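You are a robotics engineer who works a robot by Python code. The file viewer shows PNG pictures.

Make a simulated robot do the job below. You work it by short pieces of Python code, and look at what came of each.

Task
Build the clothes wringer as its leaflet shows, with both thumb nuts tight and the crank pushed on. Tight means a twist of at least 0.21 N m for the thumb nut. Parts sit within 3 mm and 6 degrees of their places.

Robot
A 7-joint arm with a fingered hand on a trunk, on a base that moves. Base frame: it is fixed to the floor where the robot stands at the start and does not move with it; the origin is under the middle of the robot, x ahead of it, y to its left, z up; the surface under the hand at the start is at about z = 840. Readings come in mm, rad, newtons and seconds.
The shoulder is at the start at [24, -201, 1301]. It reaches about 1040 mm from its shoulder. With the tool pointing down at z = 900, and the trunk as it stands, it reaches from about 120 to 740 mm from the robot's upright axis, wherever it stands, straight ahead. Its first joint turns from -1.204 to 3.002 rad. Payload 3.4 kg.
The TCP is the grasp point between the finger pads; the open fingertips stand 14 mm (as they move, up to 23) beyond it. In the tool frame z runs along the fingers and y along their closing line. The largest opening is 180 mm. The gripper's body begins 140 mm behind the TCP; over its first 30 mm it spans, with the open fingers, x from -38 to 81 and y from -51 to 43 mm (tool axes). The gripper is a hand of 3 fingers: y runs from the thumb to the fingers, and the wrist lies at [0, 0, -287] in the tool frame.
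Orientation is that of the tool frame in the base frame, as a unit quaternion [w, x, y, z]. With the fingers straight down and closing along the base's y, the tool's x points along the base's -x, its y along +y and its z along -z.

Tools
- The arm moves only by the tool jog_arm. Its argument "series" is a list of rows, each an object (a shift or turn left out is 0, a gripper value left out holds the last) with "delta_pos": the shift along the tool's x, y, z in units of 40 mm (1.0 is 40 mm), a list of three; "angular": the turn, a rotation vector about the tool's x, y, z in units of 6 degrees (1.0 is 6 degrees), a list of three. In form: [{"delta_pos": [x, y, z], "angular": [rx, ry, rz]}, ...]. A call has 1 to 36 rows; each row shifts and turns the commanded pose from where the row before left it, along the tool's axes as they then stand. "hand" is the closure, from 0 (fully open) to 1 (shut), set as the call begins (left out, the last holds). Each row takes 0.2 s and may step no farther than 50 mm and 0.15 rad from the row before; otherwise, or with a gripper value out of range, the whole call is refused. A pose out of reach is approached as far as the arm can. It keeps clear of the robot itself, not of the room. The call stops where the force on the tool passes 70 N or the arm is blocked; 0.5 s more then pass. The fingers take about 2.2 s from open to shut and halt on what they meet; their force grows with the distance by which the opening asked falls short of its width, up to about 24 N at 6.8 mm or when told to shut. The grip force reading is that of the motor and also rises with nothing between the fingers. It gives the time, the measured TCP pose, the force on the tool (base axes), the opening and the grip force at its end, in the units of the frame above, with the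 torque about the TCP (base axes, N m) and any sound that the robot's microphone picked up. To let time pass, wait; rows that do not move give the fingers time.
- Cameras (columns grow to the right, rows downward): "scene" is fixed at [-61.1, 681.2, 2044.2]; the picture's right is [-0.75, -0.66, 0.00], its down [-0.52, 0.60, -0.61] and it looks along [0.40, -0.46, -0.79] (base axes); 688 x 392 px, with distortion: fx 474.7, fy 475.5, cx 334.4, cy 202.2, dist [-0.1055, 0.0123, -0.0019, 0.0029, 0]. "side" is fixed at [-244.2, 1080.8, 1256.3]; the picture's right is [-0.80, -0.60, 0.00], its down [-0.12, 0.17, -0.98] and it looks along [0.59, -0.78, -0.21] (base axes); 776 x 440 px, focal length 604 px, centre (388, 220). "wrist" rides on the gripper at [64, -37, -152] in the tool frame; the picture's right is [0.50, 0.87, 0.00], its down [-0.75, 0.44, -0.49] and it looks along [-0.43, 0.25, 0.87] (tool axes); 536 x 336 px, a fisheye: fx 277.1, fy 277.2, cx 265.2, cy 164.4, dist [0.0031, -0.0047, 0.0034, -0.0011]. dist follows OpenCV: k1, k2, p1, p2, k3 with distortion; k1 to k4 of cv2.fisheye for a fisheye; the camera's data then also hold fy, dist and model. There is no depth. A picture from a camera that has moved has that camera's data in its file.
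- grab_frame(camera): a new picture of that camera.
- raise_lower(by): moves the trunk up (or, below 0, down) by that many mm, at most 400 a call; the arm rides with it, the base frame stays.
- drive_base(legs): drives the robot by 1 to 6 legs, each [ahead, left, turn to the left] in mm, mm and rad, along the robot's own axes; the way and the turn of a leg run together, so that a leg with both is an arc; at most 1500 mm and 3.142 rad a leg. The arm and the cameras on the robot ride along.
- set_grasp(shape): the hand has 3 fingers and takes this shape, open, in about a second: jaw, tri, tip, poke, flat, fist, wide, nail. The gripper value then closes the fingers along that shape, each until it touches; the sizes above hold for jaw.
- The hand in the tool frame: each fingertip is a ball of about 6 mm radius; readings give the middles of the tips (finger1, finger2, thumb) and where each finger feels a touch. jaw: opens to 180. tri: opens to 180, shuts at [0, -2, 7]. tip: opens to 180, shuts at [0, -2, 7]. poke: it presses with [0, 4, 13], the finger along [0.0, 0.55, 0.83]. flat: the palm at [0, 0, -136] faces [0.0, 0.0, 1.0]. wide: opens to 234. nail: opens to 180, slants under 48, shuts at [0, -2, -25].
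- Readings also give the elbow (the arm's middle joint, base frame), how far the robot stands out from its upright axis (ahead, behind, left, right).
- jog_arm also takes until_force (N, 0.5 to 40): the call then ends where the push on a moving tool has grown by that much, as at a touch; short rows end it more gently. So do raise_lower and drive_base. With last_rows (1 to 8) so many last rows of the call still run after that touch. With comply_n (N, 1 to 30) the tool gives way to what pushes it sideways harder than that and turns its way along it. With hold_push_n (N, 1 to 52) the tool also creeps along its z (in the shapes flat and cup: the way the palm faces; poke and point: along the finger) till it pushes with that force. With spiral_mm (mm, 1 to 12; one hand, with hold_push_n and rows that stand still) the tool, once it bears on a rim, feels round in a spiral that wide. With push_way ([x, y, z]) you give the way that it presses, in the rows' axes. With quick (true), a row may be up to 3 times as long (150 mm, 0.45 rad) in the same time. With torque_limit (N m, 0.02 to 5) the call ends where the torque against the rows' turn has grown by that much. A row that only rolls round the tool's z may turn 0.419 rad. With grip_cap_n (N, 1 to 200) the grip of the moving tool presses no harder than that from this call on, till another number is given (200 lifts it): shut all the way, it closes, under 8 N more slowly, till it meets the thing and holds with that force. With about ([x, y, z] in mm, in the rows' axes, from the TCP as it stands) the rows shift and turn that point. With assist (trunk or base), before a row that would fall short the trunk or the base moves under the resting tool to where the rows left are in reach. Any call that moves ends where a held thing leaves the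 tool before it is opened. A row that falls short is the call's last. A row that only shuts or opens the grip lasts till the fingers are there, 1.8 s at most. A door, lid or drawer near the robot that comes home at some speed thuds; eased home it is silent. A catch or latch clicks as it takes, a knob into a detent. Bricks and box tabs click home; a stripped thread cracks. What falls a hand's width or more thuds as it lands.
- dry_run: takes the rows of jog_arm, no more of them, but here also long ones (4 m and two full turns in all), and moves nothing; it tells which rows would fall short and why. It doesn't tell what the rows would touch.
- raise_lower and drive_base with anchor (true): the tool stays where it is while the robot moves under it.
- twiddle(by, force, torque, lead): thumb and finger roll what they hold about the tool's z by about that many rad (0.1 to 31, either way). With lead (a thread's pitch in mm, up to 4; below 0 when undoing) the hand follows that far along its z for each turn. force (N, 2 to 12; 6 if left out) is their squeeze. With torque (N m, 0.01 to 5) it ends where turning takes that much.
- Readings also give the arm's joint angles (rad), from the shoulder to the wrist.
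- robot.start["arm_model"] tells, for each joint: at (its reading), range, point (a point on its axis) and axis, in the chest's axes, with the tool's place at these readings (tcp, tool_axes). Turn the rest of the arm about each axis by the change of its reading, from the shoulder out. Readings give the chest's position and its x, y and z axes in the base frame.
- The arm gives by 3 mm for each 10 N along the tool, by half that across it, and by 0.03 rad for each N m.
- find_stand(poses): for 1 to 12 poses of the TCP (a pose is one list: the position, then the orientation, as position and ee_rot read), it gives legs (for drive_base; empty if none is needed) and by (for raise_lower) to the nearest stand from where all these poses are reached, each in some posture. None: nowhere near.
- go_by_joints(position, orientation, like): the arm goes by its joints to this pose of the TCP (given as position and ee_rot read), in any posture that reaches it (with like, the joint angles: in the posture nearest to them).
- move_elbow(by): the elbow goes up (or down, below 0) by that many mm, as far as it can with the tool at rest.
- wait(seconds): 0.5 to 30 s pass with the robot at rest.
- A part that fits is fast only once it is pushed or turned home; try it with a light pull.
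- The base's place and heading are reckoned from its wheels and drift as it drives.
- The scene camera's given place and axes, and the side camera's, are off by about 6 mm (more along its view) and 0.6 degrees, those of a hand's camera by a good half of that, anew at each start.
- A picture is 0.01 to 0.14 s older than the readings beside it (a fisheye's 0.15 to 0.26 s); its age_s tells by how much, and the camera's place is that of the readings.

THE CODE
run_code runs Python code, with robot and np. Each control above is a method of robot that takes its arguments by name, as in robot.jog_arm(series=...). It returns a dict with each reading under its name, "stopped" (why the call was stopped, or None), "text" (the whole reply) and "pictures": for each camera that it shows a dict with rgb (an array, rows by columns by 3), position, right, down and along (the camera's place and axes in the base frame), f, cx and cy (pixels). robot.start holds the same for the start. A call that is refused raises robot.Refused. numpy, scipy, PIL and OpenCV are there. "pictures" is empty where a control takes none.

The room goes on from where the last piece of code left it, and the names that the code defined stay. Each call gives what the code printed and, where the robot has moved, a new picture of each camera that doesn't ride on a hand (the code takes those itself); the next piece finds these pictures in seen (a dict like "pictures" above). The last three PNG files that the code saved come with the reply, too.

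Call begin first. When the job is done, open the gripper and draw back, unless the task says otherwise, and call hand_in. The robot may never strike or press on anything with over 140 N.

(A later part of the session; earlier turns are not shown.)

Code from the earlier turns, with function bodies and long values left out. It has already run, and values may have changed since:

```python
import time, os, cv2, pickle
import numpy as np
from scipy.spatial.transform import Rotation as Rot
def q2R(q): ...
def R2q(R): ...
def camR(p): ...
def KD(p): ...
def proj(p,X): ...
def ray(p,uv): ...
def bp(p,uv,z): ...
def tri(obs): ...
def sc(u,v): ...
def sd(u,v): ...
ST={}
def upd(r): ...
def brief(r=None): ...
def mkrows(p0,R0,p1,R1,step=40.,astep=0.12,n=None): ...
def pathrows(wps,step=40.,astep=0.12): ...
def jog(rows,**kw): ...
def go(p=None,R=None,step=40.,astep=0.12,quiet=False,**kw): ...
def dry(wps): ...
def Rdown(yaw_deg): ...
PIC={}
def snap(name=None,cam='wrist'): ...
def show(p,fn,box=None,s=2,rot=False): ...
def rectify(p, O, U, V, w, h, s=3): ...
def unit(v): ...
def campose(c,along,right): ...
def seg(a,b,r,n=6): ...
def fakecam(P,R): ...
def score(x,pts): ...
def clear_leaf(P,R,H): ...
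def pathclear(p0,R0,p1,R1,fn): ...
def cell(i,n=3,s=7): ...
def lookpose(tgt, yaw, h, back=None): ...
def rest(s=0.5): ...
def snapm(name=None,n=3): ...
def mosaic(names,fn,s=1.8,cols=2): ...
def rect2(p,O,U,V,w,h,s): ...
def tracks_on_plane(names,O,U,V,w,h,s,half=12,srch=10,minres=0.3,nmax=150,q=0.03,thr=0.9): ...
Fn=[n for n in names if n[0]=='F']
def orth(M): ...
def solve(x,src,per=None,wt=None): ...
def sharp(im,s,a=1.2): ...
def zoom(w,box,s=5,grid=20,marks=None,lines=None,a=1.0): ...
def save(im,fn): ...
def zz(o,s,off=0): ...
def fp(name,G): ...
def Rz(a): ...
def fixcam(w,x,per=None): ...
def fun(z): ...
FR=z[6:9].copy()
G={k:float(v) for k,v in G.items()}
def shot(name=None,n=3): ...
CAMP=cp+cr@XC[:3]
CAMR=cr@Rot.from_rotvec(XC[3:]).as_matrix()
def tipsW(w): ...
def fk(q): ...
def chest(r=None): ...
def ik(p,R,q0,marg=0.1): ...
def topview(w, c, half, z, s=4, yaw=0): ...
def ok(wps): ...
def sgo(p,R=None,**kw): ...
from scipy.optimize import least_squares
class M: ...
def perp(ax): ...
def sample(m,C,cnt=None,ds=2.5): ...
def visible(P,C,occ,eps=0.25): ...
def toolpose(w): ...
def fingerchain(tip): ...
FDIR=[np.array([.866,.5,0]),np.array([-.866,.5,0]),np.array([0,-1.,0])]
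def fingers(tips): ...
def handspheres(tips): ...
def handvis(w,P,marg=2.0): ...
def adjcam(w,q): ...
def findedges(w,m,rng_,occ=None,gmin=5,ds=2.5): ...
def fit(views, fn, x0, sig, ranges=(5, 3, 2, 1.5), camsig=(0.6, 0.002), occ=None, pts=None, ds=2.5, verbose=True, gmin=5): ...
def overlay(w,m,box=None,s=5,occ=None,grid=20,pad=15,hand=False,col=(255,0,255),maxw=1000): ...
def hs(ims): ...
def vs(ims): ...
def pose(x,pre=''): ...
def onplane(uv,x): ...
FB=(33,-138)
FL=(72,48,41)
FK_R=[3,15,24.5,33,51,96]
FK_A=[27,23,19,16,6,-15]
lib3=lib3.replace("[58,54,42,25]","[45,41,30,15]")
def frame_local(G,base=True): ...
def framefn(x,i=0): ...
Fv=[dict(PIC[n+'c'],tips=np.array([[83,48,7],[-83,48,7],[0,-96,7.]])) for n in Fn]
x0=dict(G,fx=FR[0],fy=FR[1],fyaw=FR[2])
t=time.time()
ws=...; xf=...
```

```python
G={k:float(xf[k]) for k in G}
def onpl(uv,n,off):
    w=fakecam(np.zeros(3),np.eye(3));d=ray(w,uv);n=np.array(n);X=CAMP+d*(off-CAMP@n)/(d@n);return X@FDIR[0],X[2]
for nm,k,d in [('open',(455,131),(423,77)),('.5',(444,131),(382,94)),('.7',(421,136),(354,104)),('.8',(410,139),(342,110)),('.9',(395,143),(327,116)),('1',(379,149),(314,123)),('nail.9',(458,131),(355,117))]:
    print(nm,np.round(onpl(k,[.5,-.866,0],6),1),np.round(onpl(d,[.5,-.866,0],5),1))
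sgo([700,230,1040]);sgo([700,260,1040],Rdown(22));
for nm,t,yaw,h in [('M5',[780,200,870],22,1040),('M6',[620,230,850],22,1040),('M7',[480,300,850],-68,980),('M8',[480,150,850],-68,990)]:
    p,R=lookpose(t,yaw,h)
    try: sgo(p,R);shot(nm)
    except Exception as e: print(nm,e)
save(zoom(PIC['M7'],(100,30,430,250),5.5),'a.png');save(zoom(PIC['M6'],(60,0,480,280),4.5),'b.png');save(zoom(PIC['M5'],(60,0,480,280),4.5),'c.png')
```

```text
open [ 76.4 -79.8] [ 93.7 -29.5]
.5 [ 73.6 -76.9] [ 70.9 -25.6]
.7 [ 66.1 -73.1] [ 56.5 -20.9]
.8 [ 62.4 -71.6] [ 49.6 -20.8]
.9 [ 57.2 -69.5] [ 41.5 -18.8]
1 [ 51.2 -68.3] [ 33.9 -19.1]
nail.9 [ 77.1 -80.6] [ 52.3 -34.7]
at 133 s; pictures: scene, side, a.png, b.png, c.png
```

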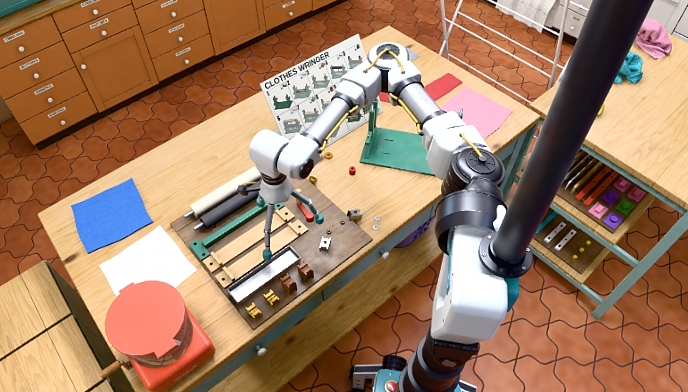

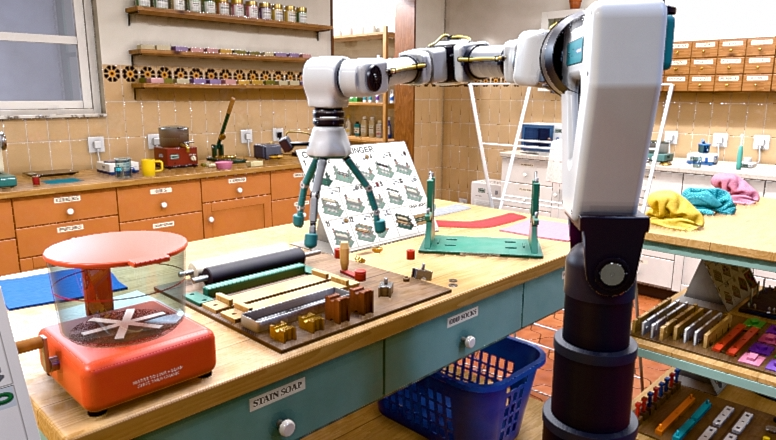

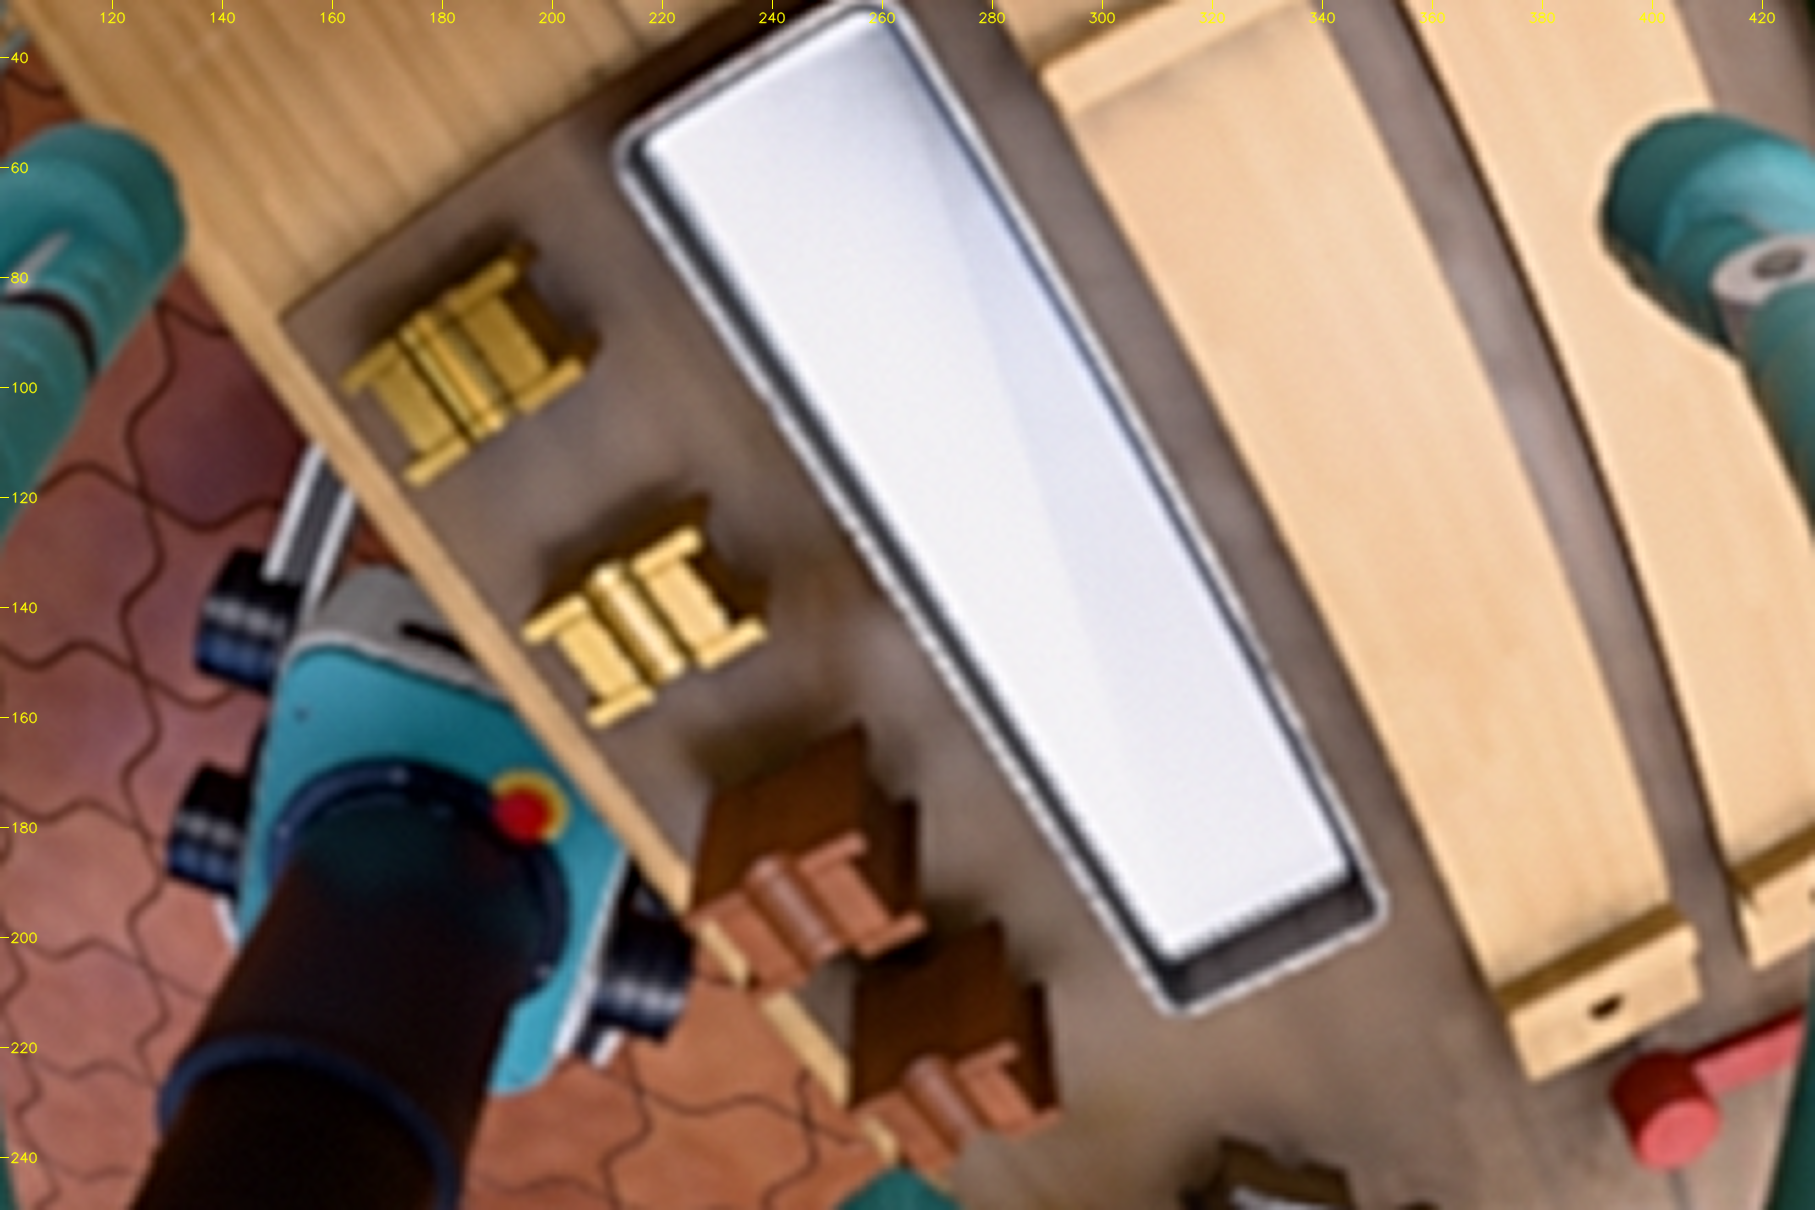

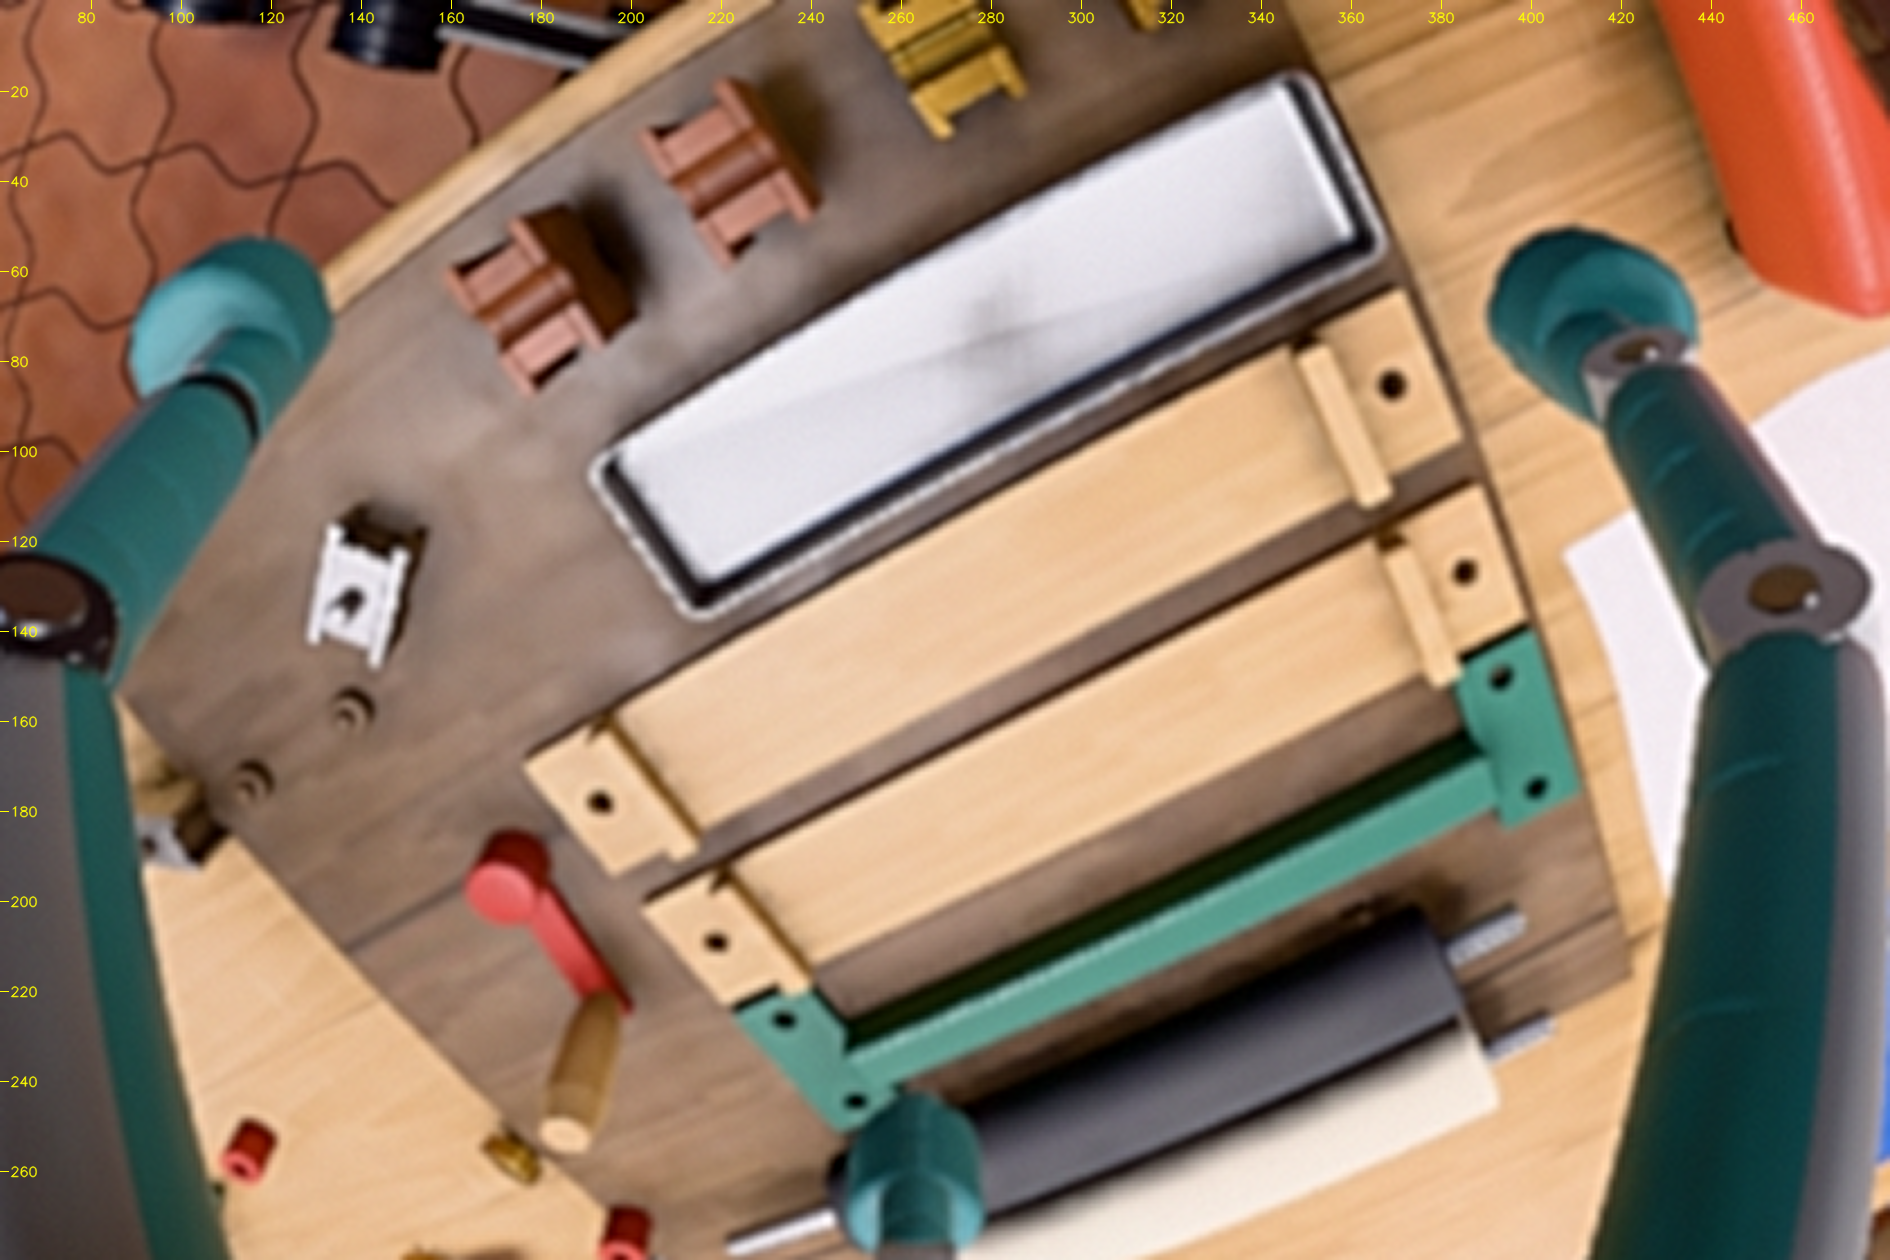

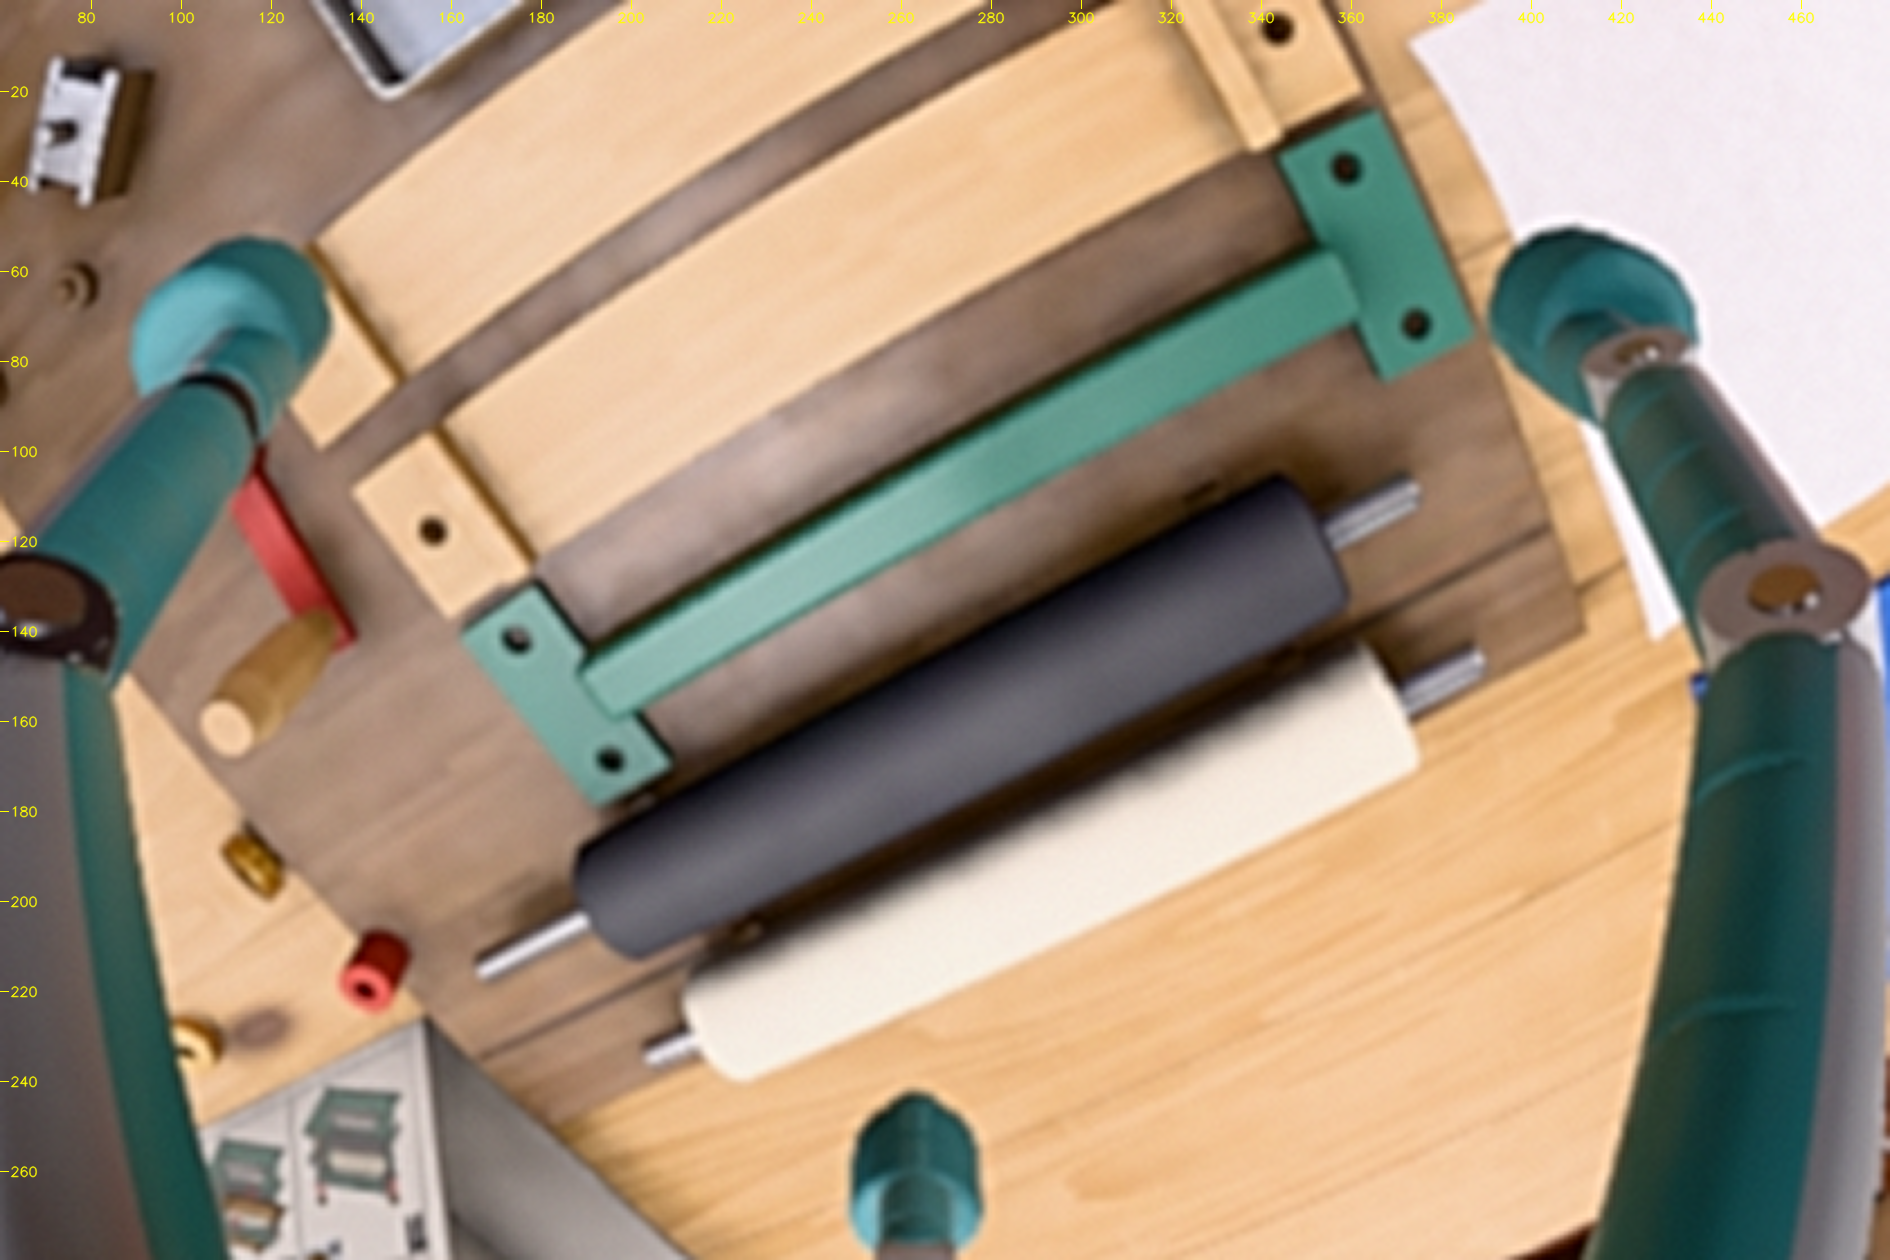

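```python
lib3=lib3.replace("""        ang=np.radians(np.interp(r,FK_R,FK_A)) if z>-3 else np.radians(np.interp(r,[5,16,33,60],[45,41,30,15]))
""","""        if e[1]<0: ang=np.radians(np.interp(r,FK_R,FK_A)+5 if z>-3 else np.interp(r,[5,16,33,60],[50,46,35,20]))
        else: ang=np.radians(np.interp(r,[3,15,24.5,33,51,96],[48,44,40,38,29,-4]) if z>-3 else np.interp(r,[5,16,33,60],[75,72,62,45]))
""");open('lib3.py','w').write(lib3);exec(lib3);FL=(72,49,39)
Z={'M1':zz((120,20),6),'M7':zz((100,30),5.5)};Z.update({k:zz((60,0),4.5) for k in('M3','M4','M5','M6')})
PT={}
for nm,ob in dict(A1=dict(M3=(857,322),M4=(1417,113),M6=(600,803),M7=(1606,1008)),A2=dict(M3=(1256,1002),M4=(1659,847),M6=(1391,385),M1=(469,1314)),
 B1=dict(M3=(656,444),M4=(1210,215),M6=(716,942),M5=(432,531)),B2=dict(M3=(1098,1072),M4=(1508,926),M6=(1464,572),M5=(1277,29),M1=(255,1405)),
 h1=dict(M3=(541,519),M4=(1070,287),M6=(784,1020),M5=(516,640)),h2=dict(M3=(422,601),M4=(910,375),M6=(854,1101),M5=(610,760)),h3=dict(M3=(997,1111),M4=(1406,972),M6=(1499,677),M5=(1346,168)),h4=dict(M4=(1287,1028),M6=(1536,789),M5=(1416,325)),
 d1=dict(M4=(617,197),M5=(480,972),M6=(729,1247)),d2=dict(M4=(1181,1064),M5=(1415,487),M6=(1520,915),M3=(774,1181)),c1=dict(M4=(492,413),M5=(648,1056)),c2=dict(M4=(1030,1125),M5=(1481,658),M6=(1549,1022),M3=(655,1224)),
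 hub=dict(M3=(743,196),M6=(500,890),M7=(1675,1133)),han=dict(M3=(460,340),M6=(565,1132),M5=(227,730),M4=(1146,30)),
 t1=dict(M3=(1290,383),M6=(588,473),M7=(1175,1017),M1=(133,195)),t2=dict(M3=(1115,473),M6=(700,620),M7=(1390,912)),t3=dict(M3=(1505,930),M6=(1303,68),M7=(610,150),M1=(886,1228)),t4=dict(M3=(1380,990),M6=(1385,245),M1=(655,1322)),
 cap1=dict(M3=(1181,89),M6=(340,608)),matc=dict(M1=(1283,1014),M7=(278,317),M3=(1672,822)),
 b1a=dict(M1=(1140,947),M7=(413,489)),b1b=dict(M1=(1202,1060),M7=(341,376)),b1c=dict(M1=(995,1152),M7=(515,256)),b1d=dict(M1=(925,1045),M7=(587,375)),
 b2a=dict(M1=(967,650),M7=(596,730)),b2b=dict(M1=(1044,785),M7=(522,627)),b2c=dict(M1=(822,902),M7=(694,529)),b2d=dict(M1=(738,770),M7=(769,634)),
 w1a=dict(M1=(745,345),M6=(640,135)),w1b=dict(M1=(846,513),M6=(732,77),M7=(688,918)),w1c=dict(M1=(592,658),M6=(822,210),M7=(858,836)),w1d=dict(M1=(485,504),M6=(722,268),M7=(926,928)),
 w2b=dict(M1=(598,115),M6=(530,215),M7=(848,1107)),w2c=dict(M1=(339,289),M6=(610,340),M7=(1010,1043)),w2d=dict(M1=(231,136),M6=(526,396))).items():
    X,e=tri([(PIC[k],Z[k](*v)) for k,v in ob.items()]);PT[nm]=X;print(nm,X,e)
d=lambda a,b:round(float(np.linalg.norm(PT[a]-PT[b])),1)
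print(d('A1','A2'),d('B1','B2'),d('h1','h2'),d('h1','h3'),d('d1','d2'),d('c1','c2'),d('t1','t2'),d('t1','t3'),d('b1a','b1b'),d('b1b','b1c'),d('w1b','w1c'),d('w1c','w1d'))
```

```text
A1 [571.33 134.53 859.92] [0.4, 0.5, 0.8, 0.8]
A2 [608.97 408.67 857.83] [0.3, 0.6, 0.2, 0.5]
B1 [636.89 125.63 858.81] [0.6, 0.6, 0.5, 0.9]
B2 [674.26 399.5  857.75] [0.3, 0.6, 0.1, 1.2, 0.6]
h1 [678.96 119.84 857.98] [0.6, 0.6, 0.4, 0.8]
h2 [727.5  113.04 857.82] [0.5, 0.7, 0.4, 0.7]
h3 [716.26 393.14 857.03] [0.1, 0.3, 0.3, 0.8]
h4 [765.13 386.3  857.71] [0.3, 0.4, 0.7]
d1 [751.85  26.3  876.28] [1.0, 1.0, 0.9]
d2 [799.22 358.96 873.  ] [0.7, 0.8, 0.6, 0.4]
c1 [815.33  46.67 878.54] [0.6, 0.5]
c2 [859.23 350.1  873.37] [0.4, 0.7, 0.2, 0.5]
hub [570.58  89.06 871.31] [0.2, 0.7, 0.5]
han [632.89  71.51 923.77] [0.8, 0.7, 1.6, 0.9]
t1 [487.93 215.52 871.11] [0.7, 0.9, 1.2, 2.1]
t2 [541.46 208.46 870.47] [0.8, 1.2, 0.9]
t3 [517.19 430.88 871.36] [0.5, 1.1, 1.8, 1.0]
t4 [568.7  425.17 869.31] [0.6, 0.7, 0.2]
cap1 [467.9  132.73 880.61] [0.3, 0.2]
matc [439.23 451.78 850.35] [1.5, 1.3, 0.6]
b1a [446.38 408.03 872.55] [1.0, 1.0]
b1b [450.92 433.44 872.66] [1.7, 1.8]
b1c [491.02 427.61 872.07] [1.7, 1.9]
b1d [486.48 402.31 871.3 ] [1.0, 1.0]
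b2a [438.08 348.61 871.97] [1.4, 1.1]
b2b [442.15 374.13 871.68] [1.4, 1.2]
b2c [482.11 368.39 873.03] [1.6, 1.5]
b2d [478.27 342.86 870.93] [1.6, 1.4]
w1a [431.39 291.18 888.19] [0.9, 0.6]
w1b [435.46 315.67 895.14] [2.4, 1.7, 2.2]
w1c [474.14 310.76 896.17] [1.7, 2.3, 2.4]
w1d [470.37 284.86 895.33] [1.2, 0.9, 1.6]
w2b [427.26 256.4  892.55] [2.6, 2.0, 1.8]
w2c [465.7  251.17 894.91] [1.3, 1.6, 1.8]
w2d [462.   226.26 893.76] [0.1, 0.1]
276.7 276.4 49.0 275.8 336.0 306.6 54.0 217.3 25.8 40.5 39.0 26.2
at 133 s; pictures: none, as the robot has not moved
```

```python
def block_local(d,h,top_groove,bot_groove,pin=0):
    hx,hl,nx,wl,gr=d['hx'],d['hl'],d['nx'],d['wl'],d['gr'];m=M()
    half=[(hx,0),(hx,hl),(nx,hl),(nx,wl),(-nx,wl),(-nx,hl),(-hx,hl),(-hx,0)]
    for z,g,sg in((h,top_groove,-1),(0,bot_groove,1)):
        for sy in(1,-1):
            P=[(x,sy*(y if y else (gr if g else 0)),z) for x,y in half];m.loop(P,closed=bool(g))
        if g:
            for x in(hx,-hx): m.loop([(x,gr*np.cos(t),z+sg*d['gd']*np.sin(t)) for t in np.linspace(0,np.pi,6)],closed=False)
    for sy in(1,-1):
        for x,y in half[1:-1]: m.seg((x,sy*y,0),(x,sy*y,h))
        for sx in(1,-1): m.obox(np.array([sx*nx,sy*gr,0.]),np.array([sx*hx,sy*hl,h]))
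        m.obox(np.array([-hx,sy*gr,0.]),np.array([hx,sy*wl,h]))
    m.obox(np.array([-hx,-wl,d['gd'] if bot_groove else 0.]),np.array([hx,wl,h-d['gd'] if top_groove else h]))
    if pin: m.cyl((0,0,h),(0,0,h+pin),d['cpr'],ends=(0,1))
    return m
def tray_local(d):
    a,b,h=d['ta'],d['tb'],d['th'];m=M()
    for s in(1,-1):
        m.seg((-a+5,s*b,h),(a-5,s*b,h)).seg((s*a,-b+5,h),(s*a,b-5,h)).seg((-a+5,s*b,0),(a-5,s*b,0)).seg((s*a,-b+5,0),(s*a,b-5,0))
        m.seg((-a+5,s*(b-2),2),(a-5,s*(b-2),2)).seg((s*(a-2),-b+5,2),(s*(a-2),b-5,2))
        m.seg((-a+5,s*(b-2),h),(a-5,s*(b-2),h)).seg((s*(a-2),-b+5,h),(s*(a-2),b-5,h))
        m.obox(np.array([-a,s*(b-2),0]),np.array([a,s*b,h])).obox(np.array([s*(a-2),-b,0]),np.array([s*a,b,h]))
    return m.obox(np.array([-a,-b,0]),np.array([a,b,2]))
def board_local(d):
    m=M().box((-d['ba'],-d['bb'],0),(d['ba'],d['bb'],d['bt']),vert=False)
    for s in(1,-1):
        m.box((s*d['brx']-d['brw'],-d['bb'],d['bt']),(s*d['brx']+d['brw'],d['bb'],d['brh']),bot=False).circ((s*138,d['bho'],d['bt']),(0,0,1),d['bhr'])
    return m
def bar_local(d):
    m=M().box((-d['ga'],-d['gb'],d['gz0']),(d['ga'],d['gb'],d['gh']),vert=False)
    for s in(1,-1):
        m.box((s*138-d['gpa'],-d['gpb'],0),(s*138+d['gpa'],d['gpb'],d['gpt']))
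        for t in(1,-1): m.circ((s*138,t*G['py'],d['gpt']),(0,0,1),d['ghr'])
    return m
def roller_local(d,long):
    return M().cyl((-d['rh'],0,0),(d['rh'],0,0),d['rr']).cyl((d['rh'],0,0),(d['sl'] if long else d['ss'],0,0),d['sr'],ends=(0,1)).cyl((-d['ss'],0,0),(-d['rh'],0,0),d['sr'],ends=(1,0))
def crank_local(d):
    # origin at the hub's mouth, z along the bore, x toward the handle
    L=d['kl'];m=M().cyl((0,0,0),(0,0,d['khh']),d['khr'])
    m.box((d['khr']-2,-d['kaw'],d['ka0']),(L+d['kae'],d['kaw'],d['ka1']),vert=False)
    m.cyl((L,0,d['ka1']+18),(L,0,d['ktop']-14),d['kgr'],ends=(0,0)).circ((L,0,d['ktop']),(0,0,1),d['ktr']).ocyl((L,0,d['ka1']),(L,0,d['ktop']),d['ktr'])
    return m
DIM=dict(hx=12.7,hl=20.2,nx=8.1,wl=15.7,gr=6.5,gd=5.5,h1=22,h2=45,h3=20,cpin=11,cpr=4,ta=110,tb=28.5,th=21,ba=153,bb=26,bt=8,brx=118,brw=4,brh=20,bho=0,bhr=4.5,ga=125,gb=9.5,gz0=0,gh=24,gpa=14,gpb=35,gpt=8,ghr=4.5,rh=122,rr=22,sr=5,ss=153,sl=183,kl=63,khh=22,khr=12.5,kaw=7,ka0=0,ka1=6,kae=6,ktop=74,kgr=9.5,ktr=7.5)
LOC={'tray':tray_local,'brass':lambda d:block_local(d,d['h1'],1,0),'brown':lambda d:block_local(d,d['h2'],1,1),'cap':lambda d:block_local(d,d['h3'],0,1,d['cpin']),'board':board_local,'bar':bar_local,'dark':lambda d:roller_local(d,1),'cream':lambda d:roller_local(d,0),'crank':crank_local}
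def kind(n): return n.rstrip('0123456789')
def mid(*k): return np.mean([PT[a] for a in k],0)
ZM=849.5
dv=unit(PT['d1']-PT['d2'])
PART={'tray':(mid('t1','t2','t3','t4'),262.2),'brass1':(mid('b1a','b1b','b1c','b1d'),261),'brass2':(mid('b2a','b2b','b2c','b2d'),261.5),'brown1':(mid('w1b','w1d'),262),'brown2':(mid('w2b','w2d'),262),
 'board1':(mid('A1','A2'),262.2),'board2':(mid('B1','B2'),262.2),'bar':(mid('h1','h2','h3','h4'),262.2),'dark':(PT['d2']+dv*153,262),'cream':(mid('c1','c2'),262),'crank':(PT['hub'],-15)}
PART={k:dict(x=p[0],y=p[1],z=p[2] if k in('dark','cream') else ZM,yaw=y) for k,(p,y) in PART.items()}
def partm(n,P=None,d=None): return LOC[kind(n)](d or DIM).tf(*pose(P or PART[n]))
MV=[PIC[k] for k in('M1','M3','M4','M5','M6','M7','M8')]
def allfn(x,i=0,names=None):
    m=M()
    for n in names: m=m+LOC[kind(n)](x).tf(*pose({k:(x['zm'] if k=='z' and n not in('dark','cream') else x[n+k]) for k in('x','y','z','yaw')}))
    return m
def x_of(names): 
    x=dict(DIM,zm=ZM)
    for n in names: x.update({n+k:v for k,v in PART[n].items()})
    return x
def psig(names,s=2,a=1.5): return {n+k:v for n in names for k,v in(('x',s),('y',s),('yaw',a))}
def store(x,names):
    for k in DIM: DIM[k]=float(x[k])
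    for n in names: PART[n]={k:float(x['zm'] if k=='z' and n not in('dark','cream') else x[n+k]) for k in('x','y','z','yaw')}
nm=['board1','board2','bar','tray']
occ=partm('dark')+partm('cream')+partm('crank')
t=time.time()
x,MV2=fit(MV,lambda x,i:allfn(x,i,nm),x_of(nm),dict(psig(nm),zm=2,ta=2,tb=2,th=3,ba=3,bb=2,bt=1.5,brx=4,brw=1,brh=4,bho=2,bhr=1,ga=3,gb=1,gh=4,gpa=2,gpb=2,gpt=1.5,ghr=1),ranges=(4,3,2,1.5),occ=occ,ds=4);print(time.time()-t)
store(x,nm);ZM=x['zm']
save(overlay(MV2[4],allfn(x,0,nm),s=6,maxw=1800,occ=occ),'a.png')
```

```text
fit board1x=590.06(0.25) board1y=271.07(0.25) board1yaw=262.22(0.05) board2x=655.40(0.26) board2y=262.15(0.26) board2yaw=262.26(0.05) barx=722.33(0.27) bary=253.16(0.29) baryaw=262.27(0.06) trayx=529.22(0.25) trayy=319.96(0.26) trayyaw=262.33(0.06) zm=849.77(0.33) ta=109.84(0.12) tb=27.89(0.04) th=20.46(0.22) ba=152.05(0.12) bb=25.01(0.04) bt=8.43(0.16) brx=117.91(0.10) brw=4.59(0.06) brh=20.29(0.23) bho=-0.01(0.14) bhr=4.20(0.10) ga=125.97(0.37) gb=10.05(0.07) gh=21.52(0.21) gpa=15.65(0.09) gpb=35.93(0.13) gpt=6.96(0.21) ghr=4.25(0.12) | n=5774 med=0.21
4.927493333816528
at 133 s; pictures: a.png
```

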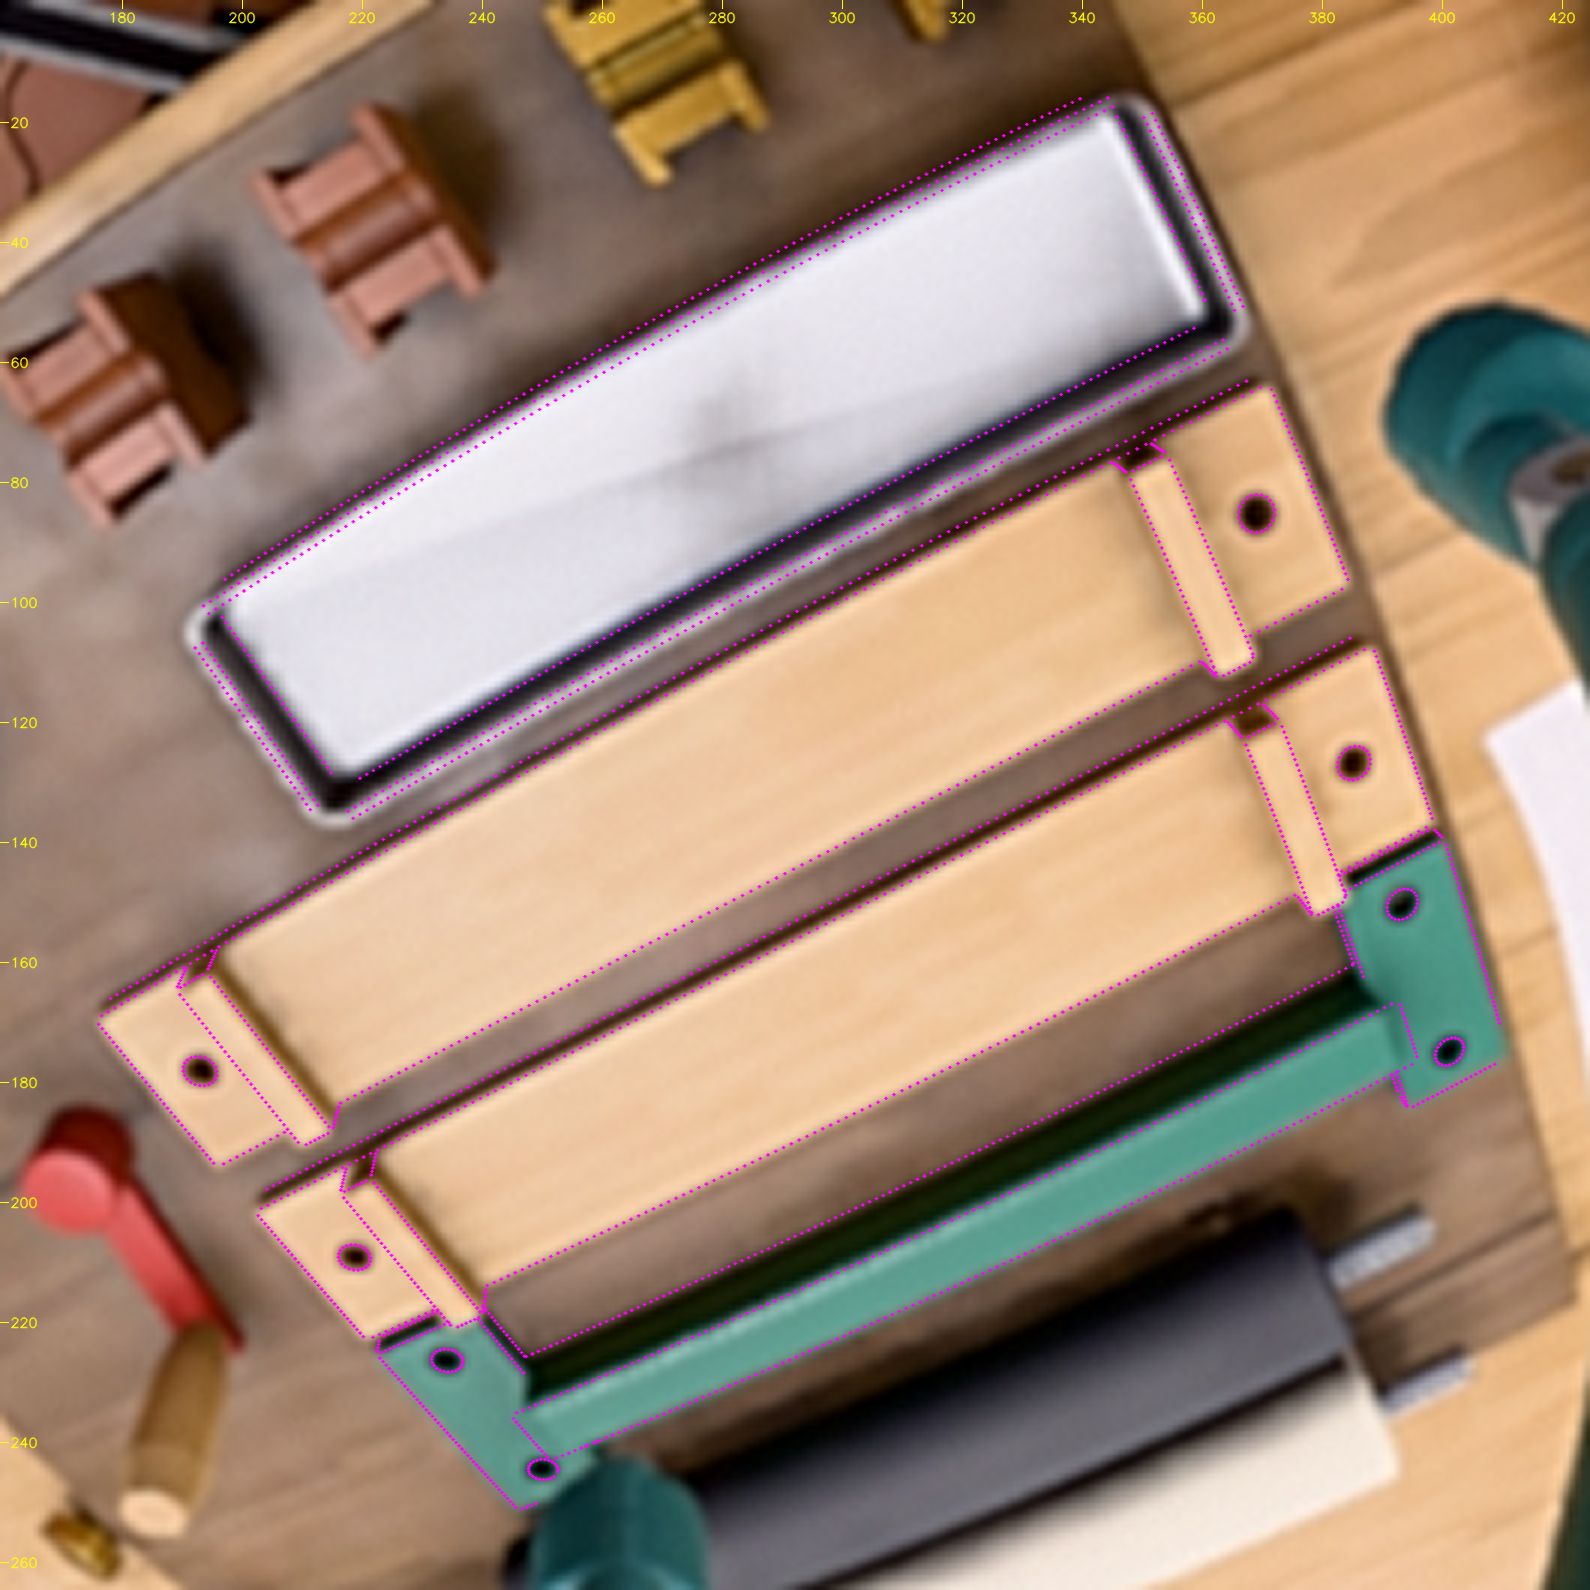

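```python
nm=['brass1','brass2','brown1','brown2']
x,_=fit(MV2,lambda x,i:allfn(x,i,nm),x_of(nm),dict(psig(nm,2,3),hx=1,hl=1,nx=1,wl=1,gr=1,gd=1,h1=2,h2=3),ranges=(3,2,1.5),camsig=(0.2,0.0005),ds=2);store(x,nm)
a=hs([overlay(MV2[0],allfn(x,0,nm),s=5),overlay(MV2[5],allfn(x,0,nm),s=5)]);save(a,'a.png')
nm=['dark','cream']
x,_=fit(MV2,lambda x,i:allfn(x,i,nm),x_of(nm),dict(psig(nm,2,1),darkz=3,creamz=3,rh=3,rr=2,sr=1,ss=2,sl=2),ranges=(4,3,2,1.5),camsig=(0.2,0.0005),ds=3);store(x,nm)
b=overlay(MV2[3],allfn(x,0,nm),s=5,maxw=1200)
nm=['crank']
x,_=fit(MV2,lambda x,i:allfn(x,i,nm),x_of(nm),dict(psig(nm,2,3),kl=2,khh=2,khr=1,kaw=1,ka0=3,ka1=3,kae=2,ktop=2,kgr=1,ktr=1),ranges=(3,2,1.5),camsig=(0.2,0.0005),ds=2);store(x,nm)
save(hs([b,vs([overlay(MV2[i],allfn(x,0,nm),s=5,maxw=600) for i in(1,4)])]),'b.png')
print(PART)
```

```text
fit brass1x=468.79(0.13) brass1y=418.50(0.14) brass1yaw=262.93(0.29) brass2x=460.68(0.12) brass2y=359.21(0.13) brass2yaw=262.48(0.26) brown1x=452.62(0.11) brown1y=299.94(0.11) brown1yaw=262.20(0.19) brown2x=444.55(0.11) brown2y=240.57(0.11) brown2yaw=262.23(0.18) hx=12.72(0.04) hl=19.69(0.05) nx=8.93(0.06) wl=15.04(0.06) gr=6.48(0.05) gd=6.12(0.28) h1=21.45(0.19) h2=44.38(0.17) | n=3961 med=0.22
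fit darkx=778.12(0.20) darky=204.97(0.16) darkyaw=262.28(0.04) creamx=839.31(0.28) creamy=197.78(0.18) creamyaw=262.23(0.05) darkz=871.42(0.29) creamz=871.35(0.32) rh=122.09(0.14) rr=21.68(0.06) sr=1.81(0.09) ss=154.69(0.31) sl=181.62(0.38) | n=2025 med=0.22
fit crankx=571.09(0.16) cranky=89.30(0.17) crankyaw=-16.55(0.16) kl=64.02(0.23) khh=22.34(0.27) khr=12.33(0.09) kaw=7.25(0.10) ka0=-0.00(0.39) ka1=7.16(0.31) kae=5.70(0.89) ktop=74.04(0.39) kgr=10.37(0.15) ktr=8.11(0.12) | n=1017 med=0.21
{'tray': {'x': 529.2180731549903, 'y': 319.95933703729787, 'z': 849.7743620388777, 'yaw': 262.3321095528595}, 'brass1': {'x': 468.79249670063246, 'y': 418.50278045241174, 'z': 849.7743620388777, 'yaw': 262.9322972683249}, 'brass2': {'x': 460.6765884571322, 'y': 359.21037473860525, 'z': 849.7743620388777, 'yaw': 262.4821751713722}, 'brown1': {'x': 452.62138909570984, 'y': 299.9439892287828, 'z': 849.7743620388777, 'yaw': 262.2019545622844}, 'brown2': {'x': 444.5454529032443, 'y': 240.56826443670482, 'z': 849.7743620388777, 'yaw': 262.23253586881367}, 'board1': {'x': 590.0573810430077, 'y': 271.0674100211195, 'z': 849.7743620388777, 'yaw': 262.2235466527701}, 'board2': {'x': 655.3980110857461, 'y': 262.1512101418426, 'z': 849.7743620388777, 'yaw': 262.25872989491097}, 'bar': {'x': 722.3288505645429, 'y': 253.15588434938422, 'z': 849.7743620388777, 'yaw': 262.2704342430064}, 'dark': {'x': 778.1170540706325, 'y': 204.96799742807843, 'z': 871.4217818392148, 'yaw': 262.2796215984063}, 'cream': {'x': 839.3149514741127, 'y': 197.77762975204624, 'z': 871.3500441106822, 'yaw': 262.22992491581255}, 'crank': {'x': 571.0870788204564, 'y': 89.30436389367516, 'z': 849.7743620388777, 'yaw': -16.54502656929597}}
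at 133 s; pictures: a.png, b.png
```

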